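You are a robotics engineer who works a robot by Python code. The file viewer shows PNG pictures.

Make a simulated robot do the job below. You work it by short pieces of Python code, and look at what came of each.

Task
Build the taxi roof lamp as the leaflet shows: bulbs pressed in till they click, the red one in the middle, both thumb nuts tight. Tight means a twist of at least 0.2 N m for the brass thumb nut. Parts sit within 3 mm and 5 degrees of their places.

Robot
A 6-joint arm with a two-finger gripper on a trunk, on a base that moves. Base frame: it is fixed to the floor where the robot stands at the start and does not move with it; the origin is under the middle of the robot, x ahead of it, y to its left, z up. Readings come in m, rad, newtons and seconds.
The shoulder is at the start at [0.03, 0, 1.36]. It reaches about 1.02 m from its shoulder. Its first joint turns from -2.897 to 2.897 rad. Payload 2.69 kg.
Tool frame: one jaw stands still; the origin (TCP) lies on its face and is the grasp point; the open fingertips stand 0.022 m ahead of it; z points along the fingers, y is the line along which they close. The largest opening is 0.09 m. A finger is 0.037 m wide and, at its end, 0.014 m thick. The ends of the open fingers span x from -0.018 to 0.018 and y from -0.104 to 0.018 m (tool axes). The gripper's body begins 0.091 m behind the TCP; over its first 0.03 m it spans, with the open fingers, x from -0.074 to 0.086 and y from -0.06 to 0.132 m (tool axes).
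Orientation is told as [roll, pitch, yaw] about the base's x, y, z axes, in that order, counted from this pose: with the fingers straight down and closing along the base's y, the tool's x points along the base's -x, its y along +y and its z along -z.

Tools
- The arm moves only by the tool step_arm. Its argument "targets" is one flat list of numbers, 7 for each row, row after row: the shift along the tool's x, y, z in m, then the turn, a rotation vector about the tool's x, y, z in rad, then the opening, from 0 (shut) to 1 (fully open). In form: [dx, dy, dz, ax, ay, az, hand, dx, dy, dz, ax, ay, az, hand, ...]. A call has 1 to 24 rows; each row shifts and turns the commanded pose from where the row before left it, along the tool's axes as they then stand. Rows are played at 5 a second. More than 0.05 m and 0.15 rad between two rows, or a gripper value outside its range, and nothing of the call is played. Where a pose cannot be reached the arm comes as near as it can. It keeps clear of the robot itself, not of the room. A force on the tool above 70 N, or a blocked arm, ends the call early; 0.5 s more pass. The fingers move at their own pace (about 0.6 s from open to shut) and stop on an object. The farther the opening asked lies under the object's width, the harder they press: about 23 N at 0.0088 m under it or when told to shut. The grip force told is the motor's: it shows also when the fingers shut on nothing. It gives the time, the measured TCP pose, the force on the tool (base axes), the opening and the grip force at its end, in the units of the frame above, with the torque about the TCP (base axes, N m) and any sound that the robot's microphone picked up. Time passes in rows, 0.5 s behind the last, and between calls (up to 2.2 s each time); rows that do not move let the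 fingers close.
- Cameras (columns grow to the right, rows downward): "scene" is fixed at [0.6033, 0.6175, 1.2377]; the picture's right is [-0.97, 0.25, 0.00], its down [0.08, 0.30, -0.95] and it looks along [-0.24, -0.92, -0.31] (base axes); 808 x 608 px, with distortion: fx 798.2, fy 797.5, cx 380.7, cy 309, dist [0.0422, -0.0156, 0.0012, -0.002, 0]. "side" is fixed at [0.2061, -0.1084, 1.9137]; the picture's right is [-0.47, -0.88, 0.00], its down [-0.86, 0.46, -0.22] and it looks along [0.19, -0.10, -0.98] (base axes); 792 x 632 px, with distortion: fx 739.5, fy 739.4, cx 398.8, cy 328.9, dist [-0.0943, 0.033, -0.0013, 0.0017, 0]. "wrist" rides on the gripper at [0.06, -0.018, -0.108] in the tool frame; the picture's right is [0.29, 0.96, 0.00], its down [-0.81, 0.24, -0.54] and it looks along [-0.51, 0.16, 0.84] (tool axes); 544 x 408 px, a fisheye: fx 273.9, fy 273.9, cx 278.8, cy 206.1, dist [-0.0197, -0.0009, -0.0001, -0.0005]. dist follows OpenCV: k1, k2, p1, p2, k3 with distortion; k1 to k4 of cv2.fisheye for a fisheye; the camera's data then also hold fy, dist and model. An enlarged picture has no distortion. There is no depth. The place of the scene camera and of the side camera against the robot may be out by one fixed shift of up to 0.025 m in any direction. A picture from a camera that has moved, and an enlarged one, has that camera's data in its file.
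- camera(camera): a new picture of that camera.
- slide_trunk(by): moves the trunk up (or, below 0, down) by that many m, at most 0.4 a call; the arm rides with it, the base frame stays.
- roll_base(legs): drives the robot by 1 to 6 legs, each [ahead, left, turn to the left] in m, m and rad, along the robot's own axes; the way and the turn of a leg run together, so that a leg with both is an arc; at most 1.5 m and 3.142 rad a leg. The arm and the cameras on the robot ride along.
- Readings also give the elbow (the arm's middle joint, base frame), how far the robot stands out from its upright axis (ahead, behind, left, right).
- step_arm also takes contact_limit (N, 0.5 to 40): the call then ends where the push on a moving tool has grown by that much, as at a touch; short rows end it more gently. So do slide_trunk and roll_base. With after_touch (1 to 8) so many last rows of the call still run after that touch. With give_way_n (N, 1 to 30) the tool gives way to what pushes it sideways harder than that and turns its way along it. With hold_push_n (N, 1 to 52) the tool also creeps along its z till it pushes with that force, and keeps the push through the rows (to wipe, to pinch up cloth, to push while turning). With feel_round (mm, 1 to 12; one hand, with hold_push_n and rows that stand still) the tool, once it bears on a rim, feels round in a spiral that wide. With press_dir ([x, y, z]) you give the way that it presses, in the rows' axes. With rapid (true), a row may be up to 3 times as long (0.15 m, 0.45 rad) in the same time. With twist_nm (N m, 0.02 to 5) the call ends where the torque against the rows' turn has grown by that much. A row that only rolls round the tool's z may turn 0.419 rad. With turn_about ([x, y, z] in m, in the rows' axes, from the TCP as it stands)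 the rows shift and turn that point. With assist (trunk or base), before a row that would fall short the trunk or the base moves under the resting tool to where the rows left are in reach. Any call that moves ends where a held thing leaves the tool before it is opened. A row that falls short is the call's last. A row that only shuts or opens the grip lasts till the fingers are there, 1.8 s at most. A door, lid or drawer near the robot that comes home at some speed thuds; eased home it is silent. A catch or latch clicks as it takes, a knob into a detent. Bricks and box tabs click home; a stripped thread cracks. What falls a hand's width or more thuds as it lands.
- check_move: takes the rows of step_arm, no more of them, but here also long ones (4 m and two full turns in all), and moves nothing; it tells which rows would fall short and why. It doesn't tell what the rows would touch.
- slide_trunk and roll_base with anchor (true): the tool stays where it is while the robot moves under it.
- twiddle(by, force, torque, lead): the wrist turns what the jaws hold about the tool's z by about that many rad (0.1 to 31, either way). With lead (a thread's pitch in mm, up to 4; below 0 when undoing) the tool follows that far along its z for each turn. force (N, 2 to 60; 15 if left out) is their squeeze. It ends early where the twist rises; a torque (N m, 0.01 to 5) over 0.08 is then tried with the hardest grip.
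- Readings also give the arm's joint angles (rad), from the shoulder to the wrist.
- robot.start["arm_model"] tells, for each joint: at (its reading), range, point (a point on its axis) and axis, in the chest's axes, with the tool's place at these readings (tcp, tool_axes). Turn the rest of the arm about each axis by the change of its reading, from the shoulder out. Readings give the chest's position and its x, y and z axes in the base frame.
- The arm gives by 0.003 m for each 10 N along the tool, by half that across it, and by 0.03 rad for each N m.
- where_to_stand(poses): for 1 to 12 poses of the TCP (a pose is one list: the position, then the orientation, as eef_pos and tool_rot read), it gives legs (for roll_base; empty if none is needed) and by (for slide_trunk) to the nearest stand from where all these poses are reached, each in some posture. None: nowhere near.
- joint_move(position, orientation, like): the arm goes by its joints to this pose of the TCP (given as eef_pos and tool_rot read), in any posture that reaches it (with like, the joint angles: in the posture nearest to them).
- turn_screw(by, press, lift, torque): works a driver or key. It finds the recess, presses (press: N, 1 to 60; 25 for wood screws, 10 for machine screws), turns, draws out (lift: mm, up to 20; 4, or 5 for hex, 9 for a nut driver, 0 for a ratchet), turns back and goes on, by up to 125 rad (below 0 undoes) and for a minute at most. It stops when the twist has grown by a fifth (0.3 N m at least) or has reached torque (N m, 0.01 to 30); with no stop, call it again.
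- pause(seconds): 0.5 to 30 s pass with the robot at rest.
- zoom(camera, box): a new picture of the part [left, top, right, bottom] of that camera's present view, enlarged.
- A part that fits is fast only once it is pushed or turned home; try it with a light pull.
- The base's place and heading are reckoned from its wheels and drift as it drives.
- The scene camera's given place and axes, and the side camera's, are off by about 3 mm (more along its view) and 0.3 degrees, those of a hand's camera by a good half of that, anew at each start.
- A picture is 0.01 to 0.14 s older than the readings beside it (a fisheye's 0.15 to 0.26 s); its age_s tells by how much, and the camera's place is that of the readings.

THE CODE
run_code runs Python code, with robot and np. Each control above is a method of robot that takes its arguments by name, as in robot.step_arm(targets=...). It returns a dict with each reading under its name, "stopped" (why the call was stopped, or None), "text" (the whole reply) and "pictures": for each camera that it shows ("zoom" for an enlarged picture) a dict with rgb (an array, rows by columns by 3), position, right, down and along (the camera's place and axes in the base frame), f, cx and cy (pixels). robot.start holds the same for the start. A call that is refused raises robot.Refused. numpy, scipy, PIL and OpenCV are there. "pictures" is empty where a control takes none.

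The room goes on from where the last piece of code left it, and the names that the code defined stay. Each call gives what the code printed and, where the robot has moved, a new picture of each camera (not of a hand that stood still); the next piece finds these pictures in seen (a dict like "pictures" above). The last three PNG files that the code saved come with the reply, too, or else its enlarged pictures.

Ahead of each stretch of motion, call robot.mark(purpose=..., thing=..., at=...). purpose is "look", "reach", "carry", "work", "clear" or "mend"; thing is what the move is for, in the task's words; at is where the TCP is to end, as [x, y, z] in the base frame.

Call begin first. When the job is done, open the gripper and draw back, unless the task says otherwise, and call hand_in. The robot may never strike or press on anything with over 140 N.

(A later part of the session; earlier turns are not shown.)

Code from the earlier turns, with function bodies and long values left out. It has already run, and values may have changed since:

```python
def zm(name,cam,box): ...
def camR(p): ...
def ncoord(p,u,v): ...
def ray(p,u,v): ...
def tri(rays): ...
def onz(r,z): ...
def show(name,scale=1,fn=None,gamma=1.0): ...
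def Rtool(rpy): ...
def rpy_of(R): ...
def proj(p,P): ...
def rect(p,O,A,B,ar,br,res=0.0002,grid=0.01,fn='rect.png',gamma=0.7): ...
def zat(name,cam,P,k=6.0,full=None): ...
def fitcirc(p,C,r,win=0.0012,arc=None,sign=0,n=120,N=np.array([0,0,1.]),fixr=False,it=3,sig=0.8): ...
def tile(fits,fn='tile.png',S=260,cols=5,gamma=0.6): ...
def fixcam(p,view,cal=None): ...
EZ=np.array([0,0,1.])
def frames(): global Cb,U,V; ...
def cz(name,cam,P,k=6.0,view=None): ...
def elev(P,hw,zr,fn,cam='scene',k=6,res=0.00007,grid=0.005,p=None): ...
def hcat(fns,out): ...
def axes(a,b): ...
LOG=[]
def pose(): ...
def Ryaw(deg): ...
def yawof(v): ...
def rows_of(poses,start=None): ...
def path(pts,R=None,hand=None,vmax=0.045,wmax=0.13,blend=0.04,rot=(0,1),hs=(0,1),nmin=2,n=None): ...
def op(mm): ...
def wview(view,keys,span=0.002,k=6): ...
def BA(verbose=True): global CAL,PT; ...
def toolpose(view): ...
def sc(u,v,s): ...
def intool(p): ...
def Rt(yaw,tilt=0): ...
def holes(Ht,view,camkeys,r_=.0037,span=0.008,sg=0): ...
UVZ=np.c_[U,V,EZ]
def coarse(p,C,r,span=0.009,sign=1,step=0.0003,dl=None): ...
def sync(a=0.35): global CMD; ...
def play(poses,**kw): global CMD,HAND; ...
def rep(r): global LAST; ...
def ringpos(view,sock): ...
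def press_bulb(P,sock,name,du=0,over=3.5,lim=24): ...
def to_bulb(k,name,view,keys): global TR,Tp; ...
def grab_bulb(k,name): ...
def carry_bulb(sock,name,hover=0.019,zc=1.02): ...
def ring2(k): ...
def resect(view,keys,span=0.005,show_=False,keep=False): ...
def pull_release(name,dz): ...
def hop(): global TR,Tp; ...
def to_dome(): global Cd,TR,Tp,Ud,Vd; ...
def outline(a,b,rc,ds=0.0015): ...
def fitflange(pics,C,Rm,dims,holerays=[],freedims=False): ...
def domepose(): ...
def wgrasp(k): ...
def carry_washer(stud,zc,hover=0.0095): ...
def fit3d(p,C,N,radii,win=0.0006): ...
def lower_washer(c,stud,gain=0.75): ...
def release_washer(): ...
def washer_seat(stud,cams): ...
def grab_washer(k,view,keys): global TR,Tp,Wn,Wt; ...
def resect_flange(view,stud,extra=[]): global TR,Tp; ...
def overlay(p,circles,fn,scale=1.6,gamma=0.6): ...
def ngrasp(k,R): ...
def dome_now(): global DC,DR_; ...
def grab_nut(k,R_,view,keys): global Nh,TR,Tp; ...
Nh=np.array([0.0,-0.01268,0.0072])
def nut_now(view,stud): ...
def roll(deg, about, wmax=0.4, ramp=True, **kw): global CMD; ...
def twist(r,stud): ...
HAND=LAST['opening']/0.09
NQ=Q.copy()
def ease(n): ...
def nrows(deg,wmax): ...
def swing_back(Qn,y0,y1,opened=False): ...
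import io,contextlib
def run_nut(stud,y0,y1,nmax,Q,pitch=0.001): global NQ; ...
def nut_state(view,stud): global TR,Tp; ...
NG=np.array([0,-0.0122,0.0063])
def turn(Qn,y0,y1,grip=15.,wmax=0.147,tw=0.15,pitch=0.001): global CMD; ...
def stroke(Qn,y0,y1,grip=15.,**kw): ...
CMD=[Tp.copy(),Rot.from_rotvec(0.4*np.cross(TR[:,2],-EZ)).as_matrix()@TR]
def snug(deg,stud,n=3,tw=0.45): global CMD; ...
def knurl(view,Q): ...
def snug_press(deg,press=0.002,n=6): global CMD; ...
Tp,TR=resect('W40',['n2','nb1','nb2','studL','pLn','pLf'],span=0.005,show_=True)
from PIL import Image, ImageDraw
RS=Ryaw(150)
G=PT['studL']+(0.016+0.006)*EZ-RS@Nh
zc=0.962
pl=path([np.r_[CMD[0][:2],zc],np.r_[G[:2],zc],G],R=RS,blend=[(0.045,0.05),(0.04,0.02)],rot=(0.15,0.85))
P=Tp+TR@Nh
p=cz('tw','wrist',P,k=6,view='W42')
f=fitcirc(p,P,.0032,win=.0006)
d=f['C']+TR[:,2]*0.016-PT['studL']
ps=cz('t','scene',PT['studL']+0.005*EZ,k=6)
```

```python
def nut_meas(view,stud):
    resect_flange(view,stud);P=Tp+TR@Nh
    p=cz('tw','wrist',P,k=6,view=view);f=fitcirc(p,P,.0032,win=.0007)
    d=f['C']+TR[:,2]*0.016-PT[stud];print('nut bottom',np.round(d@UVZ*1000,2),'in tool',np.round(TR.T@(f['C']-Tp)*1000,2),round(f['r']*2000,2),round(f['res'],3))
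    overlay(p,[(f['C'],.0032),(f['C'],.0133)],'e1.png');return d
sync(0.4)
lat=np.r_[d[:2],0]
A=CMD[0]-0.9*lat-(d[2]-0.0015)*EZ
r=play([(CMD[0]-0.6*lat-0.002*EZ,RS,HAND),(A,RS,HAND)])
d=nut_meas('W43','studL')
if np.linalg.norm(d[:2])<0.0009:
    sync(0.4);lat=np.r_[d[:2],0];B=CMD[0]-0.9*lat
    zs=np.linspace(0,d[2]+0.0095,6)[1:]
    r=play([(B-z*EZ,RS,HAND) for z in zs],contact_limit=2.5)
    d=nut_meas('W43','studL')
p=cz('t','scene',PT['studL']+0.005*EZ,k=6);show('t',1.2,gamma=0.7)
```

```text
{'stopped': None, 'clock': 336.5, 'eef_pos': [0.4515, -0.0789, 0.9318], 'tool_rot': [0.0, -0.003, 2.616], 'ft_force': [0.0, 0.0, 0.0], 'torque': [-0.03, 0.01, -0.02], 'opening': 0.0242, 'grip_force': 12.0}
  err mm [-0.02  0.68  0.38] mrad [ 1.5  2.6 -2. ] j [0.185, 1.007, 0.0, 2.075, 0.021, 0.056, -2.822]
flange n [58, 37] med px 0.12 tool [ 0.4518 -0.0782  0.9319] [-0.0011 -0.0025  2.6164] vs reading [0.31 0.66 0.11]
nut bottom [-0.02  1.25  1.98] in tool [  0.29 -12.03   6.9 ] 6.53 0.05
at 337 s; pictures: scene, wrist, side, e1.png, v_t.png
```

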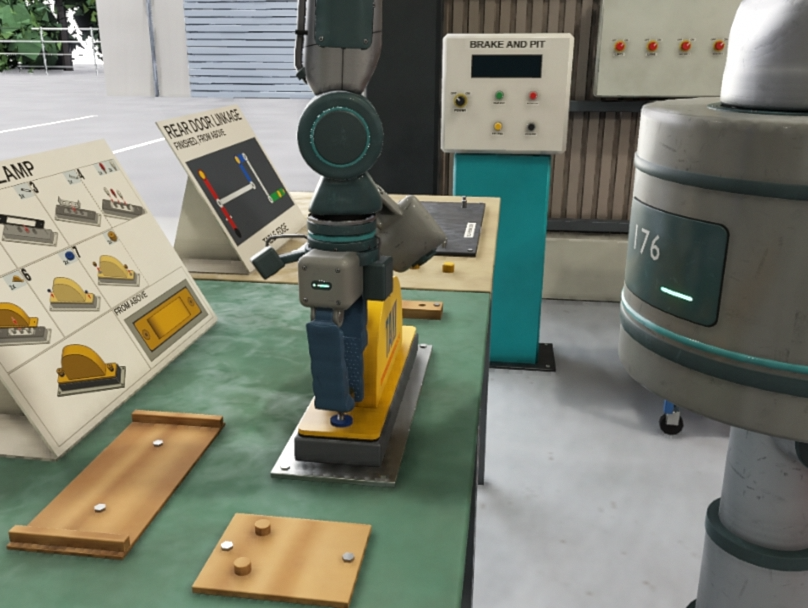

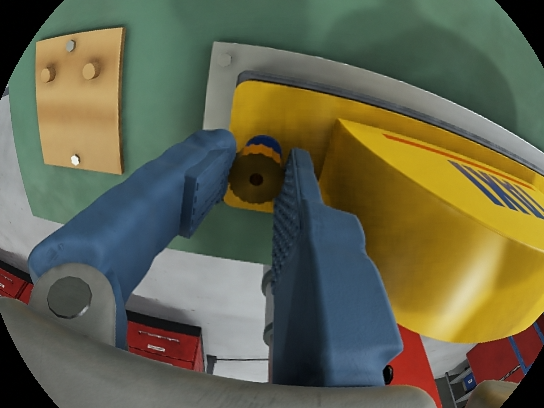

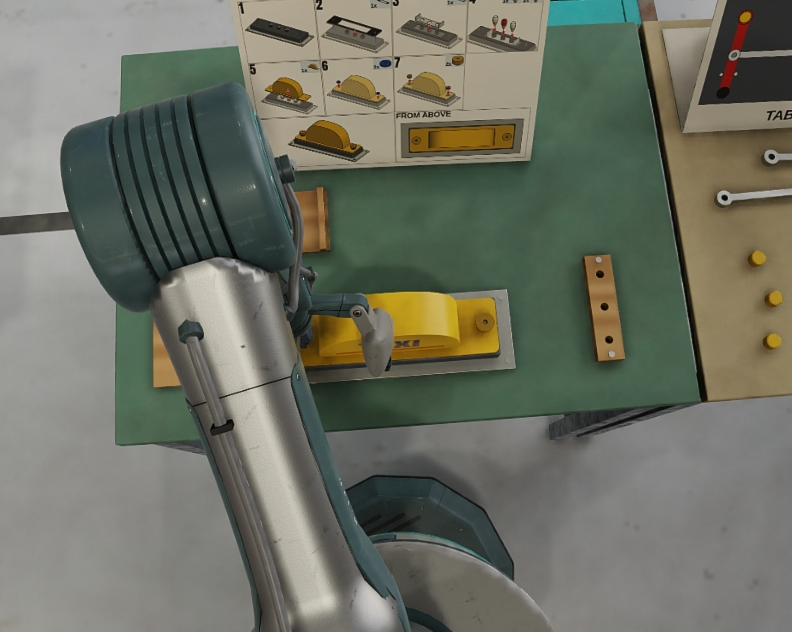

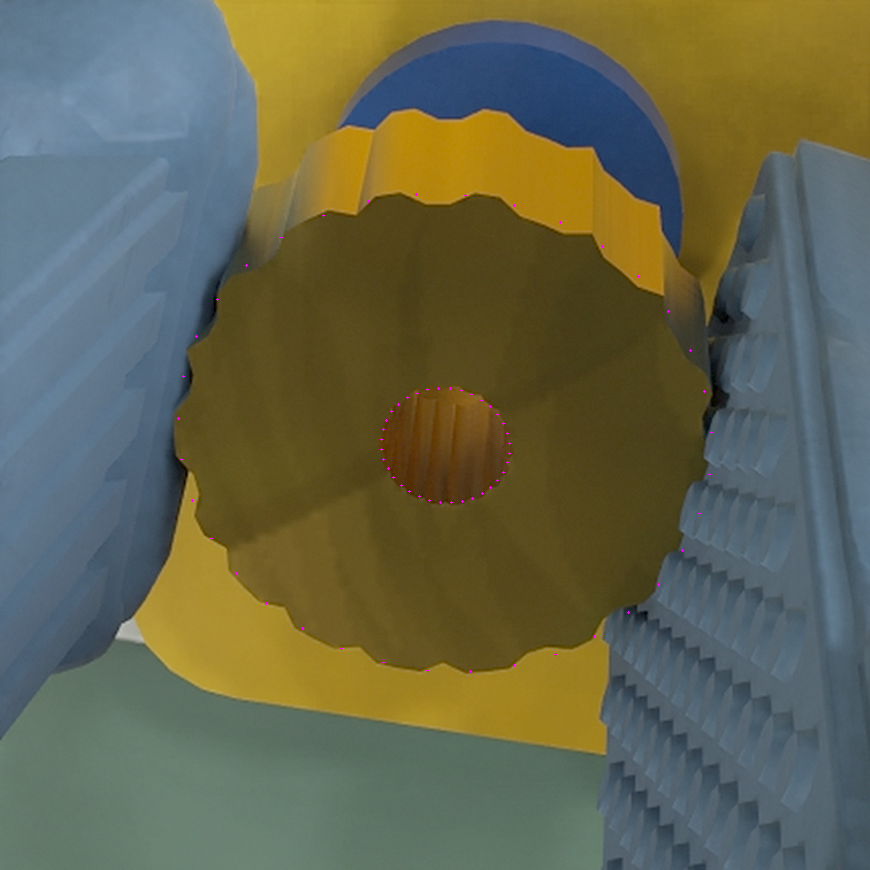

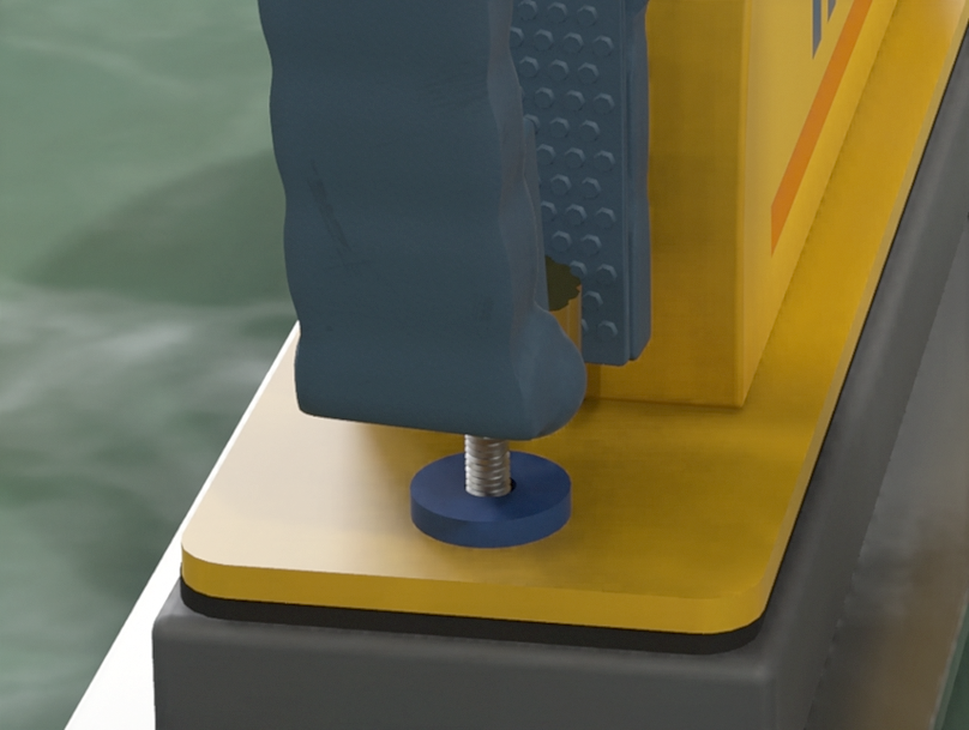

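```python
sync(0.4);lat=np.r_[d[:2],0];B=CMD[0]-0.75*lat
zs=[0.0008,0.003,0.0052,0.0074,0.0096,0.0115]
r=play([(B-z*EZ,RS,HAND) for z in zs],contact_limit=2.5)
d=nut_meas('W43','studL')
p=cz('t','scene',PT['studL']+0.005*EZ,k=6);show('t',1.2,gamma=0.7)
```

```text
{'stopped': "stopped in row 4: the force on the tool changed by as much as was asked; the commanded pose now lies on the row's line, as far along as the tool got", 'clock': 337.8, 'eef_pos': [0.4511, -0.0792, 0.929], 'tool_rot': [-0.002, -0.001, 2.616], 'ft_force': [0.7, -0.5, -0.8], 'torque': [-0.01, 0.03, -0.01], 'opening': 0.0242, 'grip_force': 12.4}
  err mm [0. 0. 0.] mrad [ 2.2 -0.1 -2. ] j [0.188, 1.014, 0.0, 2.075, 0.017, 0.049, -2.82]
flange n [56, 34] med px 0.09 tool [ 0.4509 -0.0791  0.9289] [-0.0023 -0.0002  2.6151] vs reading [-0.2   0.05 -0.14]
nut bottom [-0.41  0.06 -1.05] in tool [  0.29 -12.03   6.9 ] 6.55 0.05
at 338 s; pictures: scene, wrist, side, e1.png, v_t.png
```

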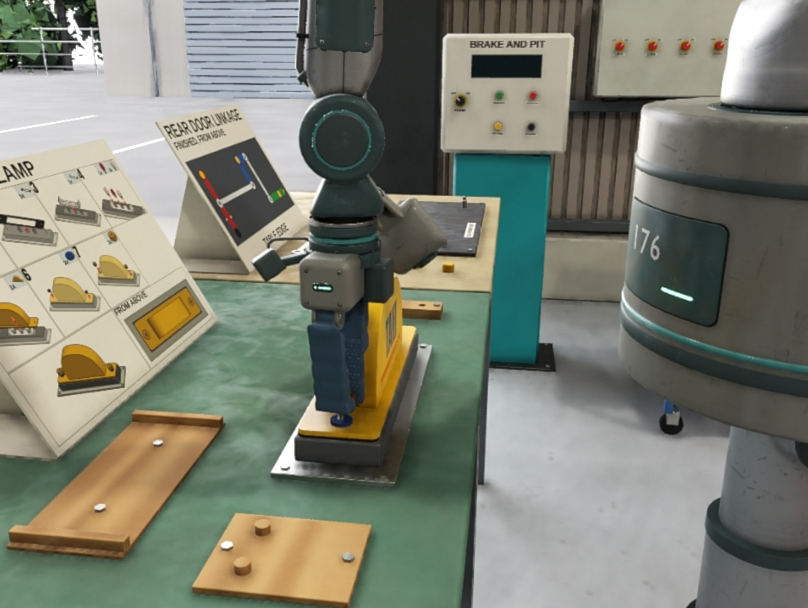

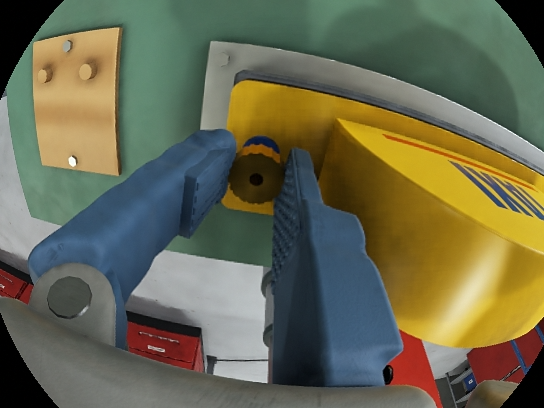

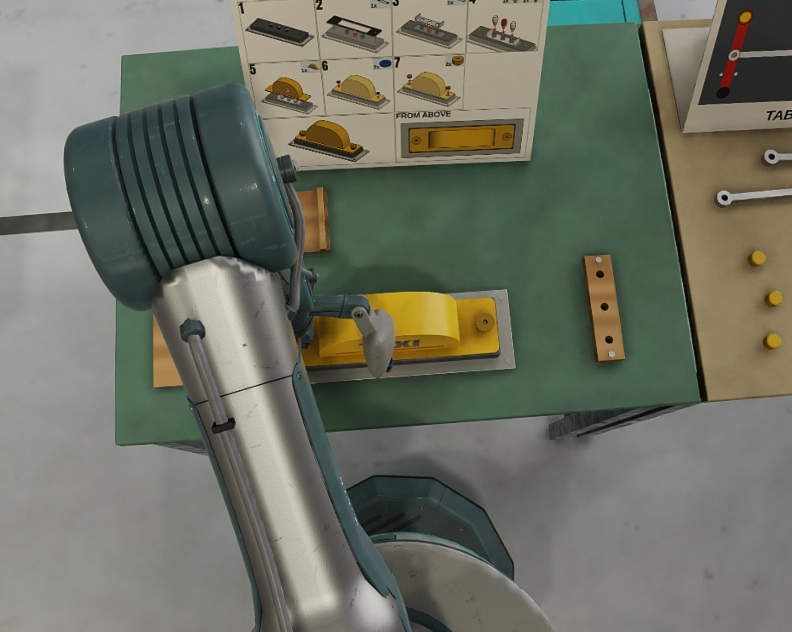

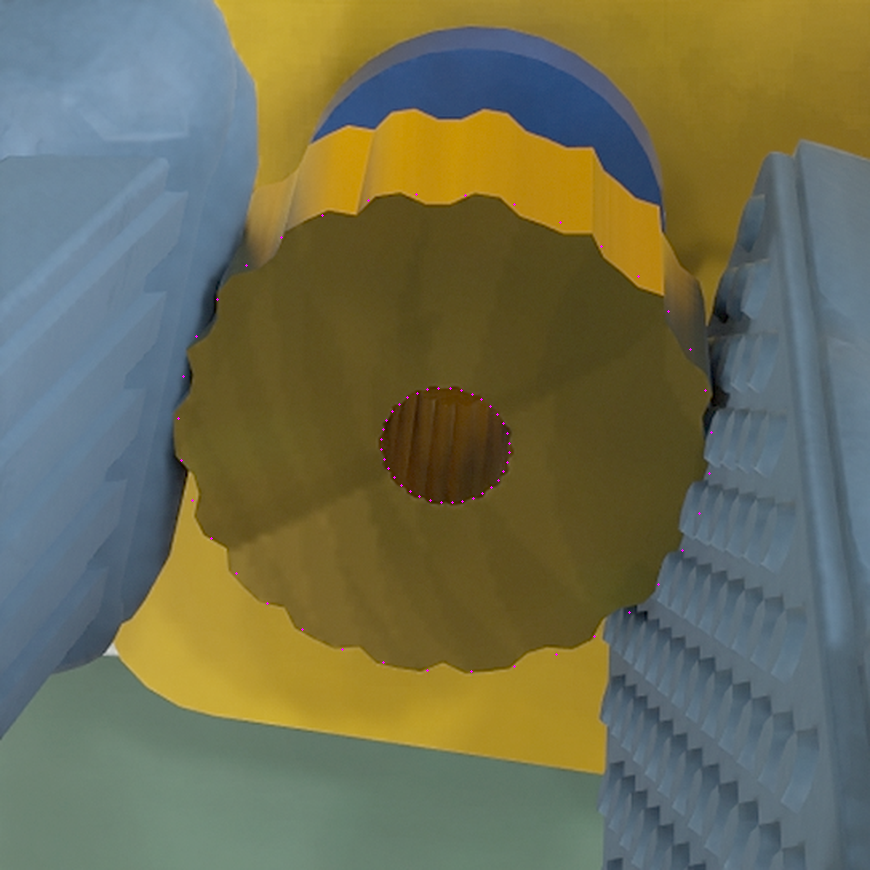

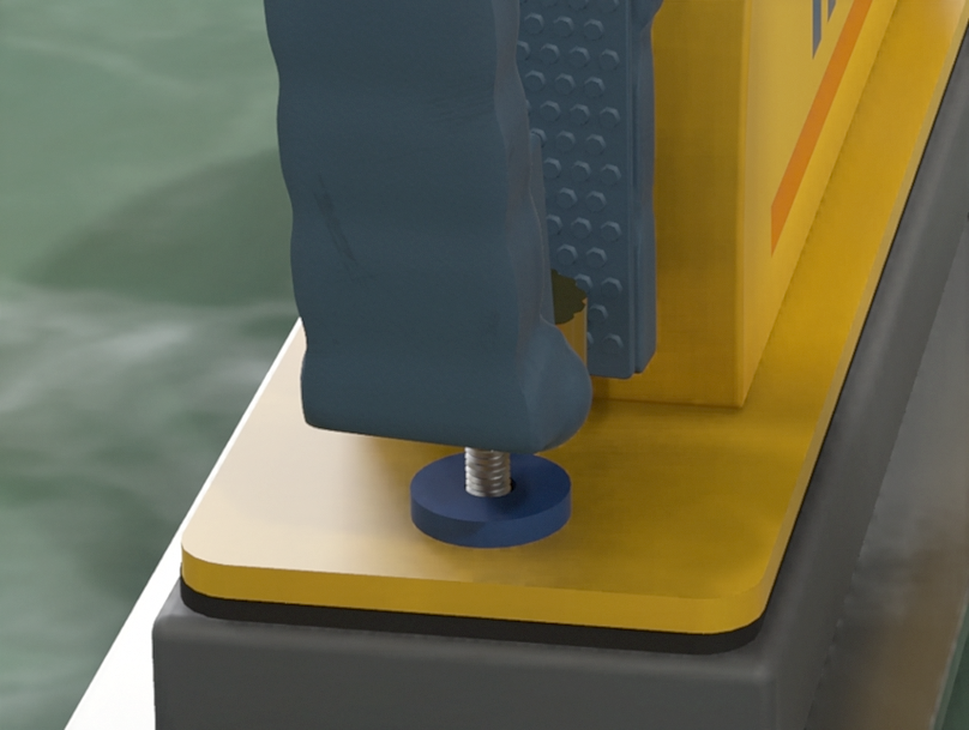

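```python
sync(0.4);lat=np.r_[d[:2],0];B=CMD[0]-1.0*lat
zs=[0.0005,0.0025,0.0045,0.0065,0.0085]
r=play([(B-z*EZ,RS,HAND) for z in zs],contact_limit=4)
d=nut_meas('W43','studL')
p=cz('t','scene',PT['studL']+0.005*EZ,k=6);show('t',1.2,gamma=0.7)
```

```text
{'stopped': "stopped in row 5: the force on the tool changed by as much as was asked; the commanded pose now lies on the row's line, as far along as the tool got", 'clock': 339.5, 'eef_pos': [0.4518, -0.0793, 0.9203], 'tool_rot': [0.0, -0.001, 2.614], 'ft_force': [1.0, -2.4, 1.8], 'torque': [-0.14, 0.04, -0.06], 'opening': 0.0242, 'grip_force': 12.8}
  err mm [0. 0. 0.] mrad [ 0.5  0.9 -4. ] j [0.187, 1.033, 0.0, 2.065, -0.014, 0.042, -2.787]
flange n [52, 35] med px 0.11 tool [ 0.451  -0.0792  0.9209] [ 0.0002 -0.0013  2.6137] vs reading [-0.83  0.06  0.64]
nut bottom [ 0.07 -0.01 -9.  ] in tool [  0.67 -12.12   6.9 ] 6.55 0.047
at 340 s; pictures: scene, wrist, side, e1.png, v_t.png
```

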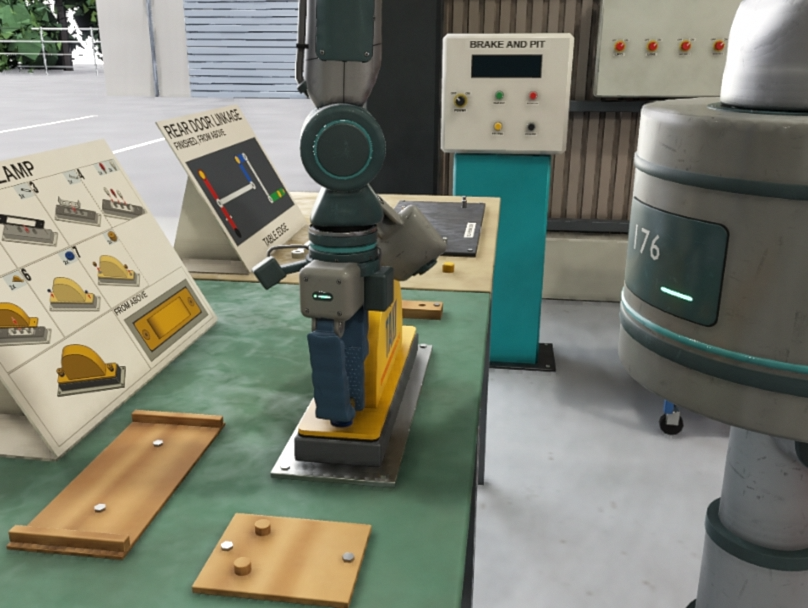

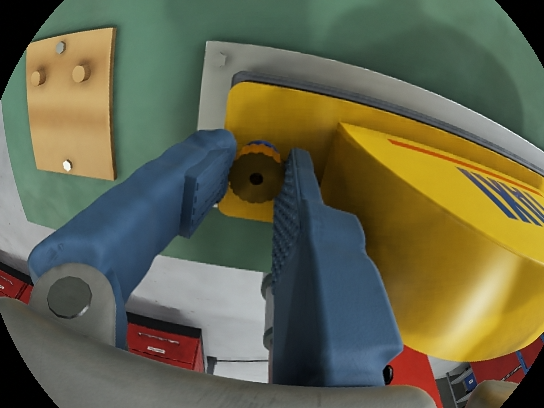

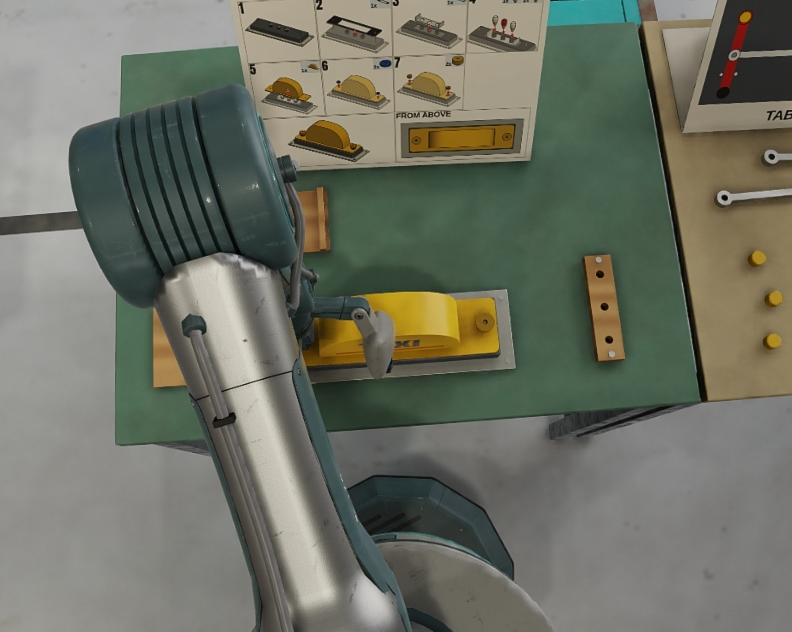

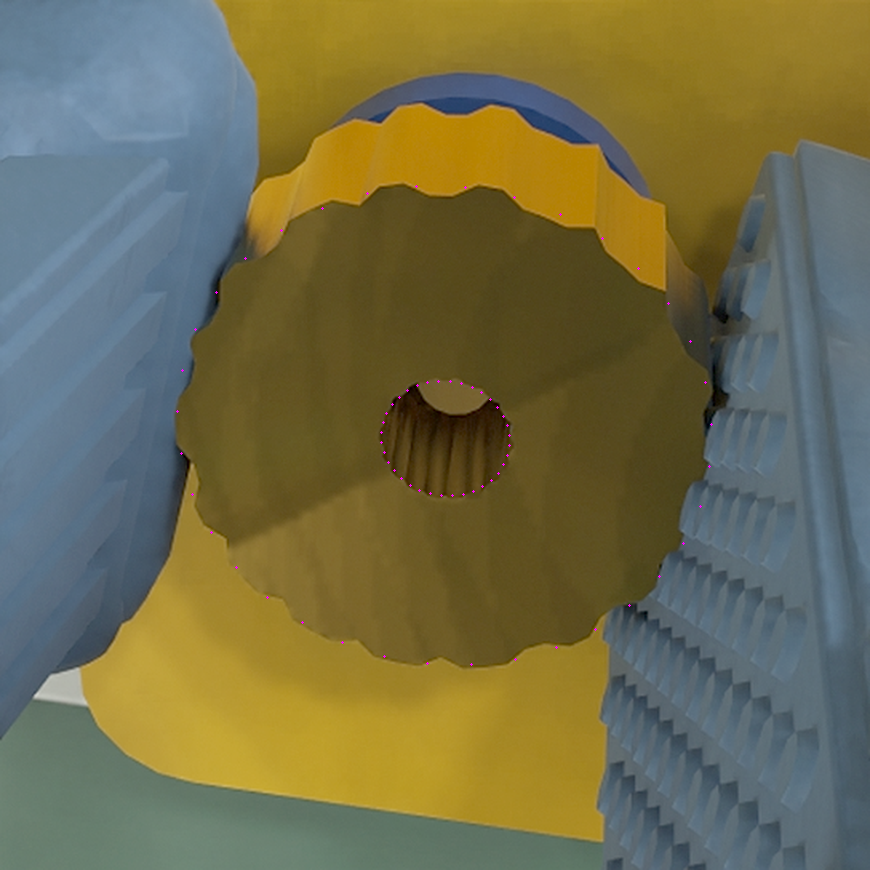

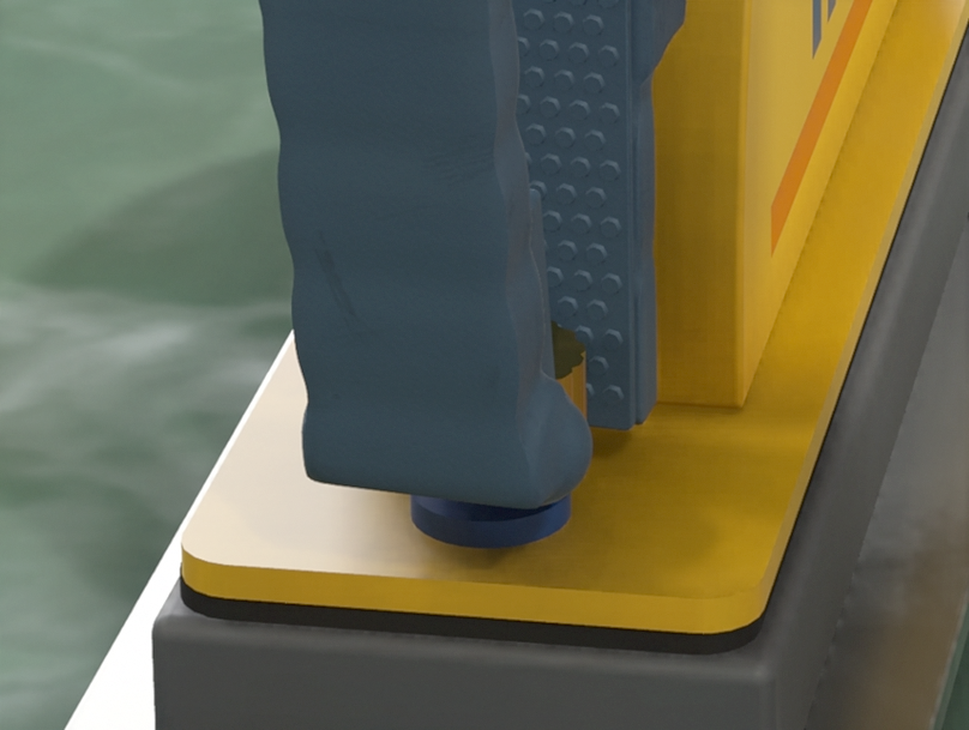

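```python
sync(0.4)
robot.mark(purpose='work',thing='thumb nut',at=(PT['studL']+0.0028*EZ-Ryaw(30)@NG).tolist())
Qn=np.r_[PT['studL'][:2],(Tp+TR@Nh)[2]];N1=Ryaw(150).T@(Qn-Tp);print(N1)
pl=[]
for t in ease(nrows(30-150,0.147)):
    R=Ryaw(150-120*t);pl.append((Qn-(0.00033*t+0.0002*min(1,4*t))*EZ-R@N1,R,HAND))
r=play(pl,twist_nm=0.15);print('twist',twist(r,None))
if r['stopped']: CMD=list(pose())
Q=nut_state('W38','studL')
p=cz('t','scene',PT['studL']+0.02*EZ,k=4);show('t',1.2,gamma=0.7)
```

```text
[ 0.0006 -0.0121  0.0069]
{'stopped': None, 'clock': 343.2, 'eef_pos': [0.4534, -0.0585, 0.9204], 'tool_rot': [-0.001, -0.004, 0.529], 'ft_force': [2.8, -1.4, -0.1], 'torque': [-0.03, -0.07, 0.06], 'opening': 0.0242, 'grip_force': 12.1}
  err mm [ 1.34 -0.24 -0.01] mrad [ 1.1 -4.   5.4] j [0.138, 1.033, 0.0, 2.073, 0.075, 0.026, -0.742]
twist 0.038444608968343404
flange n [22, 51] med px 0.37 tool [ 0.452  -0.0583  0.9205] [-0.0041 -0.0071  0.5363] vs reading [-1.45  0.19  0.12]
nut top [ 0.08 -0.05  6.88] by stud tip 6.6 0.007 [0.16 0.02 0.  ] in tool [  0.7  -12.18   6.65] yaw 30.7
at 343 s; pictures: scene, wrist, side, e1.png, v_t.png
```

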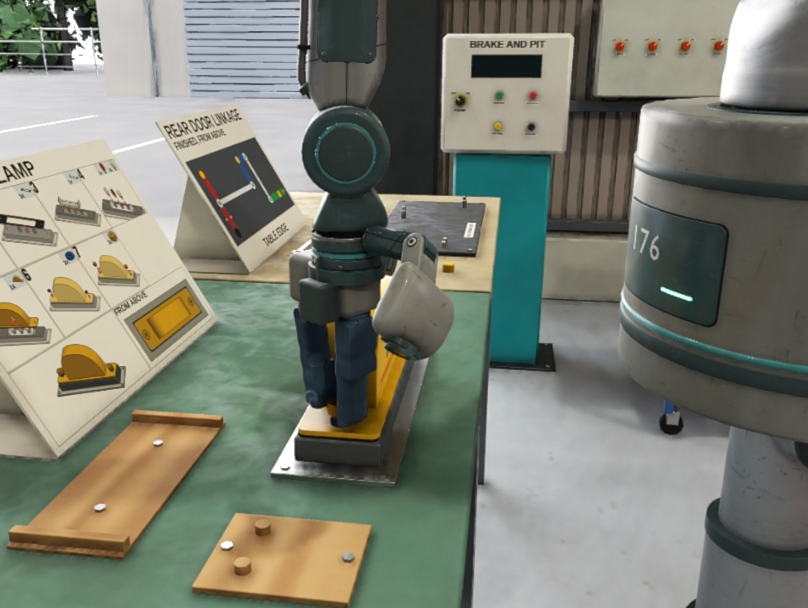

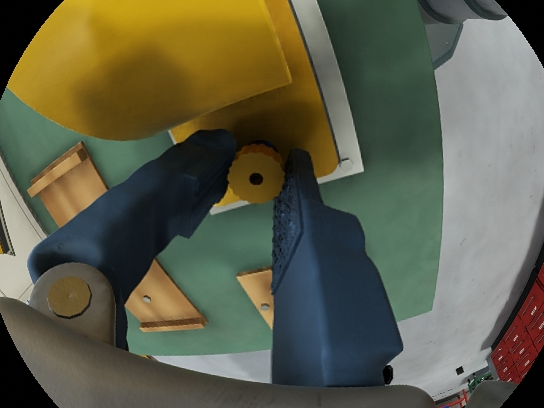

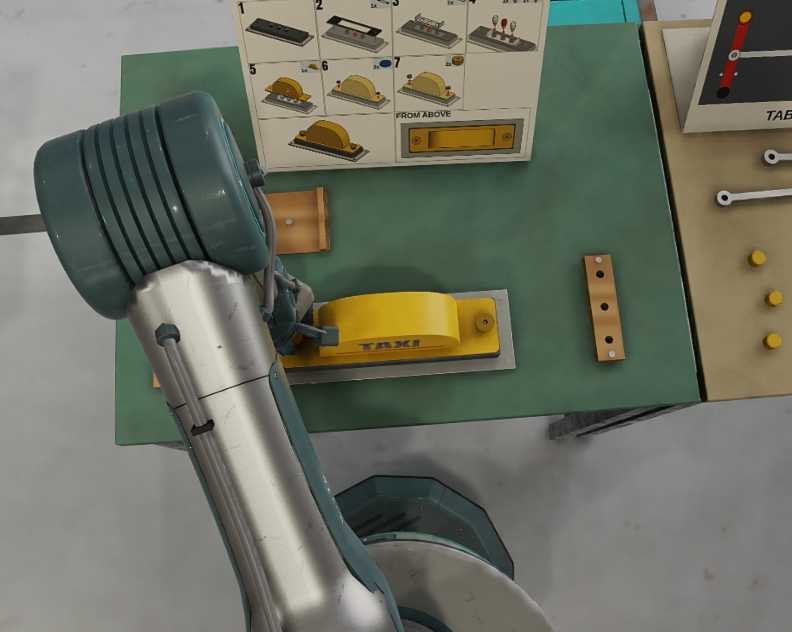

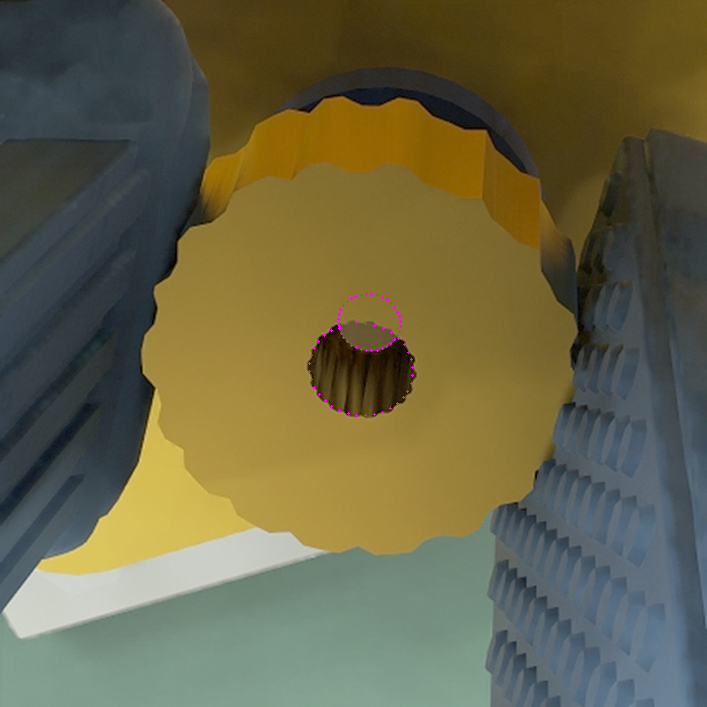

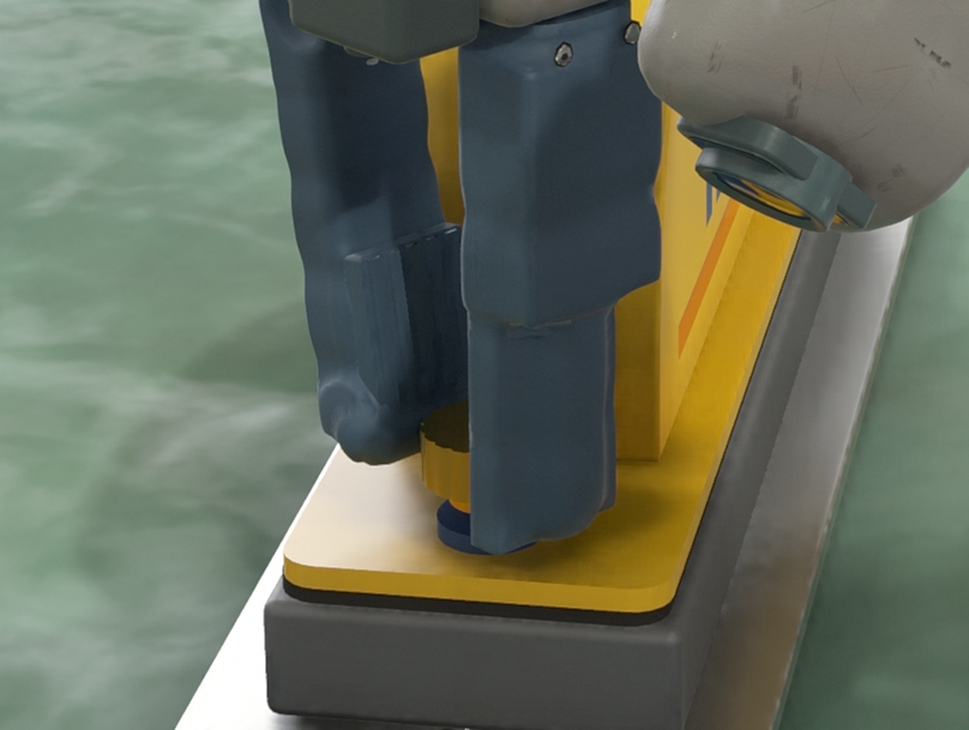

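```python
def run_nut(stud,y0,y1,nmax,Q,pitch=0.001,stop_top=0.0032):
    global NQ
    for i in range(nmax):
        NQ=np.r_[PT[stud][:2],Q[2]]
        buf=io.StringIO()
        with contextlib.redirect_stdout(buf):
            ycur=np.degrees(rpy_of(CMD[1])[2])
            r0=swing_back(NQ,ycur,y0)
            if r0['stopped'] or np.linalg.norm(r0['ft_force'])>8: r=r0;bad=True
            else: r=stroke(NQ,y0,y1,pitch=pitch);bad=False
            f0=np.array(LOG[-2]['ft_force']);Q=nut_state('W38',stud)
        f1=np.array(r['ft_force']);heard=[l['heard'] for l in LOG[-3:] if 'heard' in l]
        print(i,'t',r['clock'],'top',round((Q-PT[stud])[2]*1000,2),'in tool',np.round(TR.T@(Q-Tp)*1000,1),'back',r0['ft_force'],'f',f0,f1,'twist',round(twist(r,None),3),'yaw',round(np.degrees(r['tool_rot'][2]),1),r['opening'],r['grip_force'],r['eef_pos'],heard,r['stopped'])
        if bad or r['stopped'] or heard or np.linalg.norm(f1)>12 or twist(r,None)>0.12 or (Q-PT[stud])[2]<stop_top: break
        CMD[0]=CMD[0]+0.2*(Tp-CMD[0])[2]*EZ
    return Q
Q=run_nut('studL',150,30,3,Q)
```

```text
0 t 353.9 top 6.12 in tool [  1.6 -12.7   6.9] back [-2.3, -3.6, -2.5] f [-3.7 -4.  -0.2] [ 6.7 -0.3  1.1] twist 0.019 yaw 30.2 0.0253 22.3 [0.453, -0.059, 0.9199] [] None
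1 t 365.4 top 5.83 in tool [  1.3 -12.8   6.4] back [-1.2, -2.5, -1.6] f [-1.7 -3.9  0.9] [ 5.6 -1.3 -0.3] twist 0.017 yaw 30.2 0.0255 22.8 [0.4533, -0.0576, 0.9182] [] None
2 t 377.4 top 5.58 in tool [  1.9 -12.1   6.8] back [0.5, 0.0, 0.3] f [-2.8 -0.9  0. ] [1.1 0.3 0.6] twist -0.014 yaw 32.4 0.0242 22.2 [0.4541, -0.0583, 0.9193] [] stopped in row 16: the torque grew by the amount asked; the commanded pose is now the measured one
at 377 s; pictures: scene, wrist, side, e1.png
```

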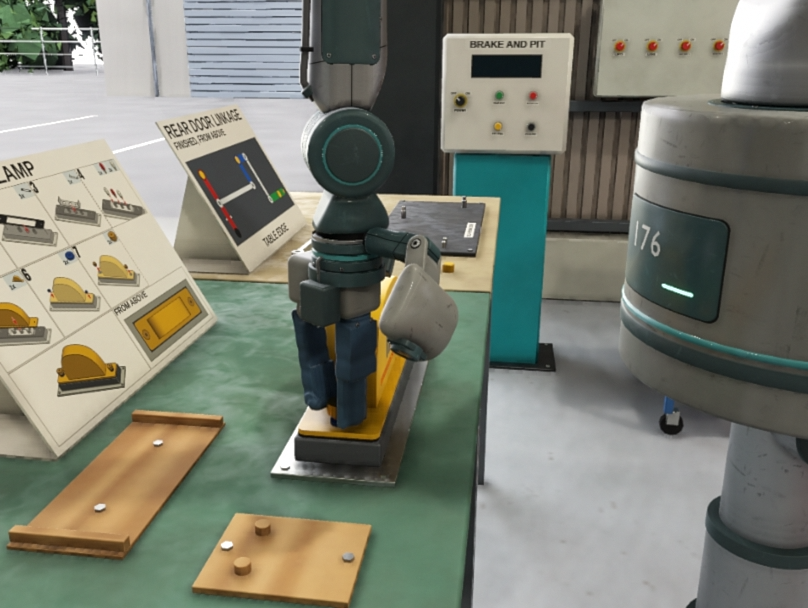

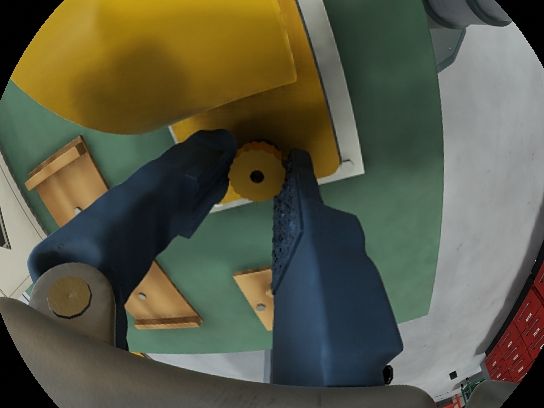

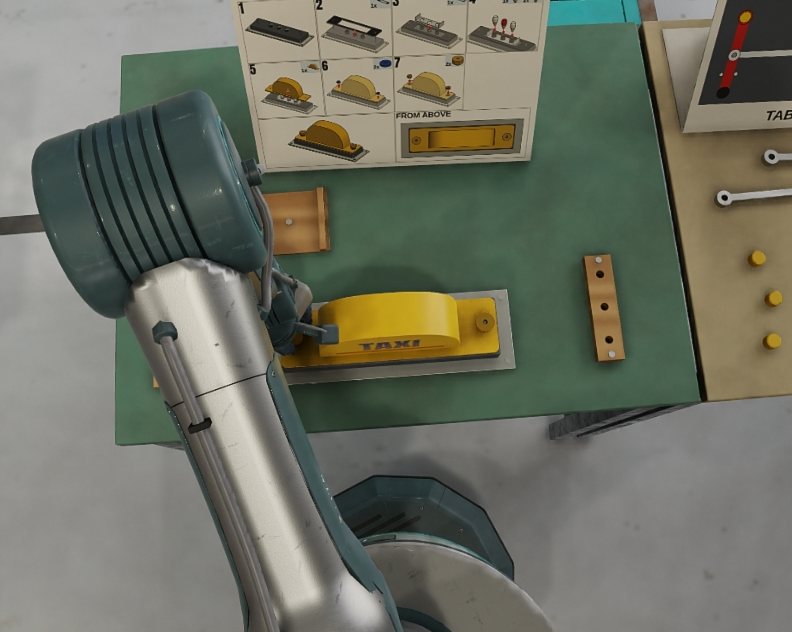

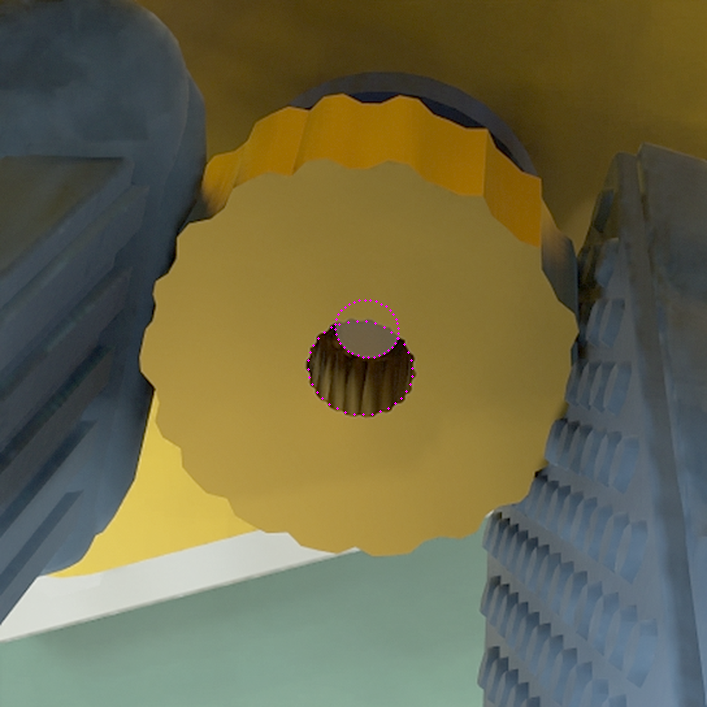

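```python
def run_nut(stud,y0,y1,nmax,Q,pitch=0.001,stop_top=0.0032,tw=0.2):
    global NQ
    for i in range(nmax):
        NQ=np.r_[PT[stud][:2],Q[2]]
        buf=io.StringIO()
        with contextlib.redirect_stdout(buf):
            ycur=np.degrees(rpy_of(CMD[1])[2])
            r0=swing_back(NQ,ycur,y0)
            resect_flange('W39',stud);e=Tp-np.r_[np.array(r0['ft_force'])[:2]/5000,0]-CMD[0]
            if r0['stopped'] or np.linalg.norm(r0['ft_force'])>8 or np.linalg.norm(e)>0.004: r=r0;bad=True
            else: CMD[0]=CMD[0]+0.7*e;r=stroke(NQ,y0,y1,pitch=pitch,tw=tw);bad=False
            f0=np.array(LOG[-2]['ft_force']);Q=nut_state('W38',stud)
        f1=np.array(r['ft_force']);heard=[l['heard'] for l in LOG[-3:] if 'heard' in l]
        print(i,'t',r['clock'],'top',round((Q-PT[stud])[2]*1000,2),'e',np.round(e*1000,1),'in tool',np.round(TR.T@(Q-Tp)*1000,1),'back',r0['ft_force'],'f',f0,f1,'twist',round(twist(r,None),3),'yaw',round(np.degrees(r['tool_rot'][2]),1),r['opening'],r['grip_force'],heard,r['stopped'])
        if bad or r['stopped'] or heard or np.linalg.norm(f1)>12 or twist(r,None)>0.12 or (Q-PT[stud])[2]<stop_top: break
    return Q
sync(0.4);CMD[0]=CMD[0]-np.array([0.0003,0.0001,0])
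Q=run_nut('studL',150,30,4,Q)
```

```text
0 t 387.1 top 5.15 e [ 1.2  0.1 -0.6] in tool [ -0.7 -12.9   6.1] back [-3.2, -3.3, 0.8] f [-1.5 -3.5  0.3] [-2.5 -2.4  0.5] twist 0.002 yaw 29.7 0.0254 22.3 [] None
1 t 396.3 top 4.86 e [-0.2  0.6  1.1] in tool [ -1.  -12.    6.3] back [-1.8, -2.1, 0.2] f [-3.2 -1.7 -0.3] [-0.1 -2.6 -0.6] twist 0.037 yaw 29.7 0.0244 19.7 [] None
2 t 401.0 top 4.9 e [0.  0.9 0.3] in tool [  0.6 -15.6   1. ] back [-0.5, 0.4, 2.4] f [-0.1 -2.6 -0.6] [-0.5  0.4  2.4] twist -0.038 yaw 145.3 0.0311 0.1 [] stopped in row 18: the force on the tool passed its limit at 118 N (the readings are from after the stop); the commanded pose is now the measured one
at 401 s; hardest force stop 118 N; pictures: scene, wrist, side, e1.png
```

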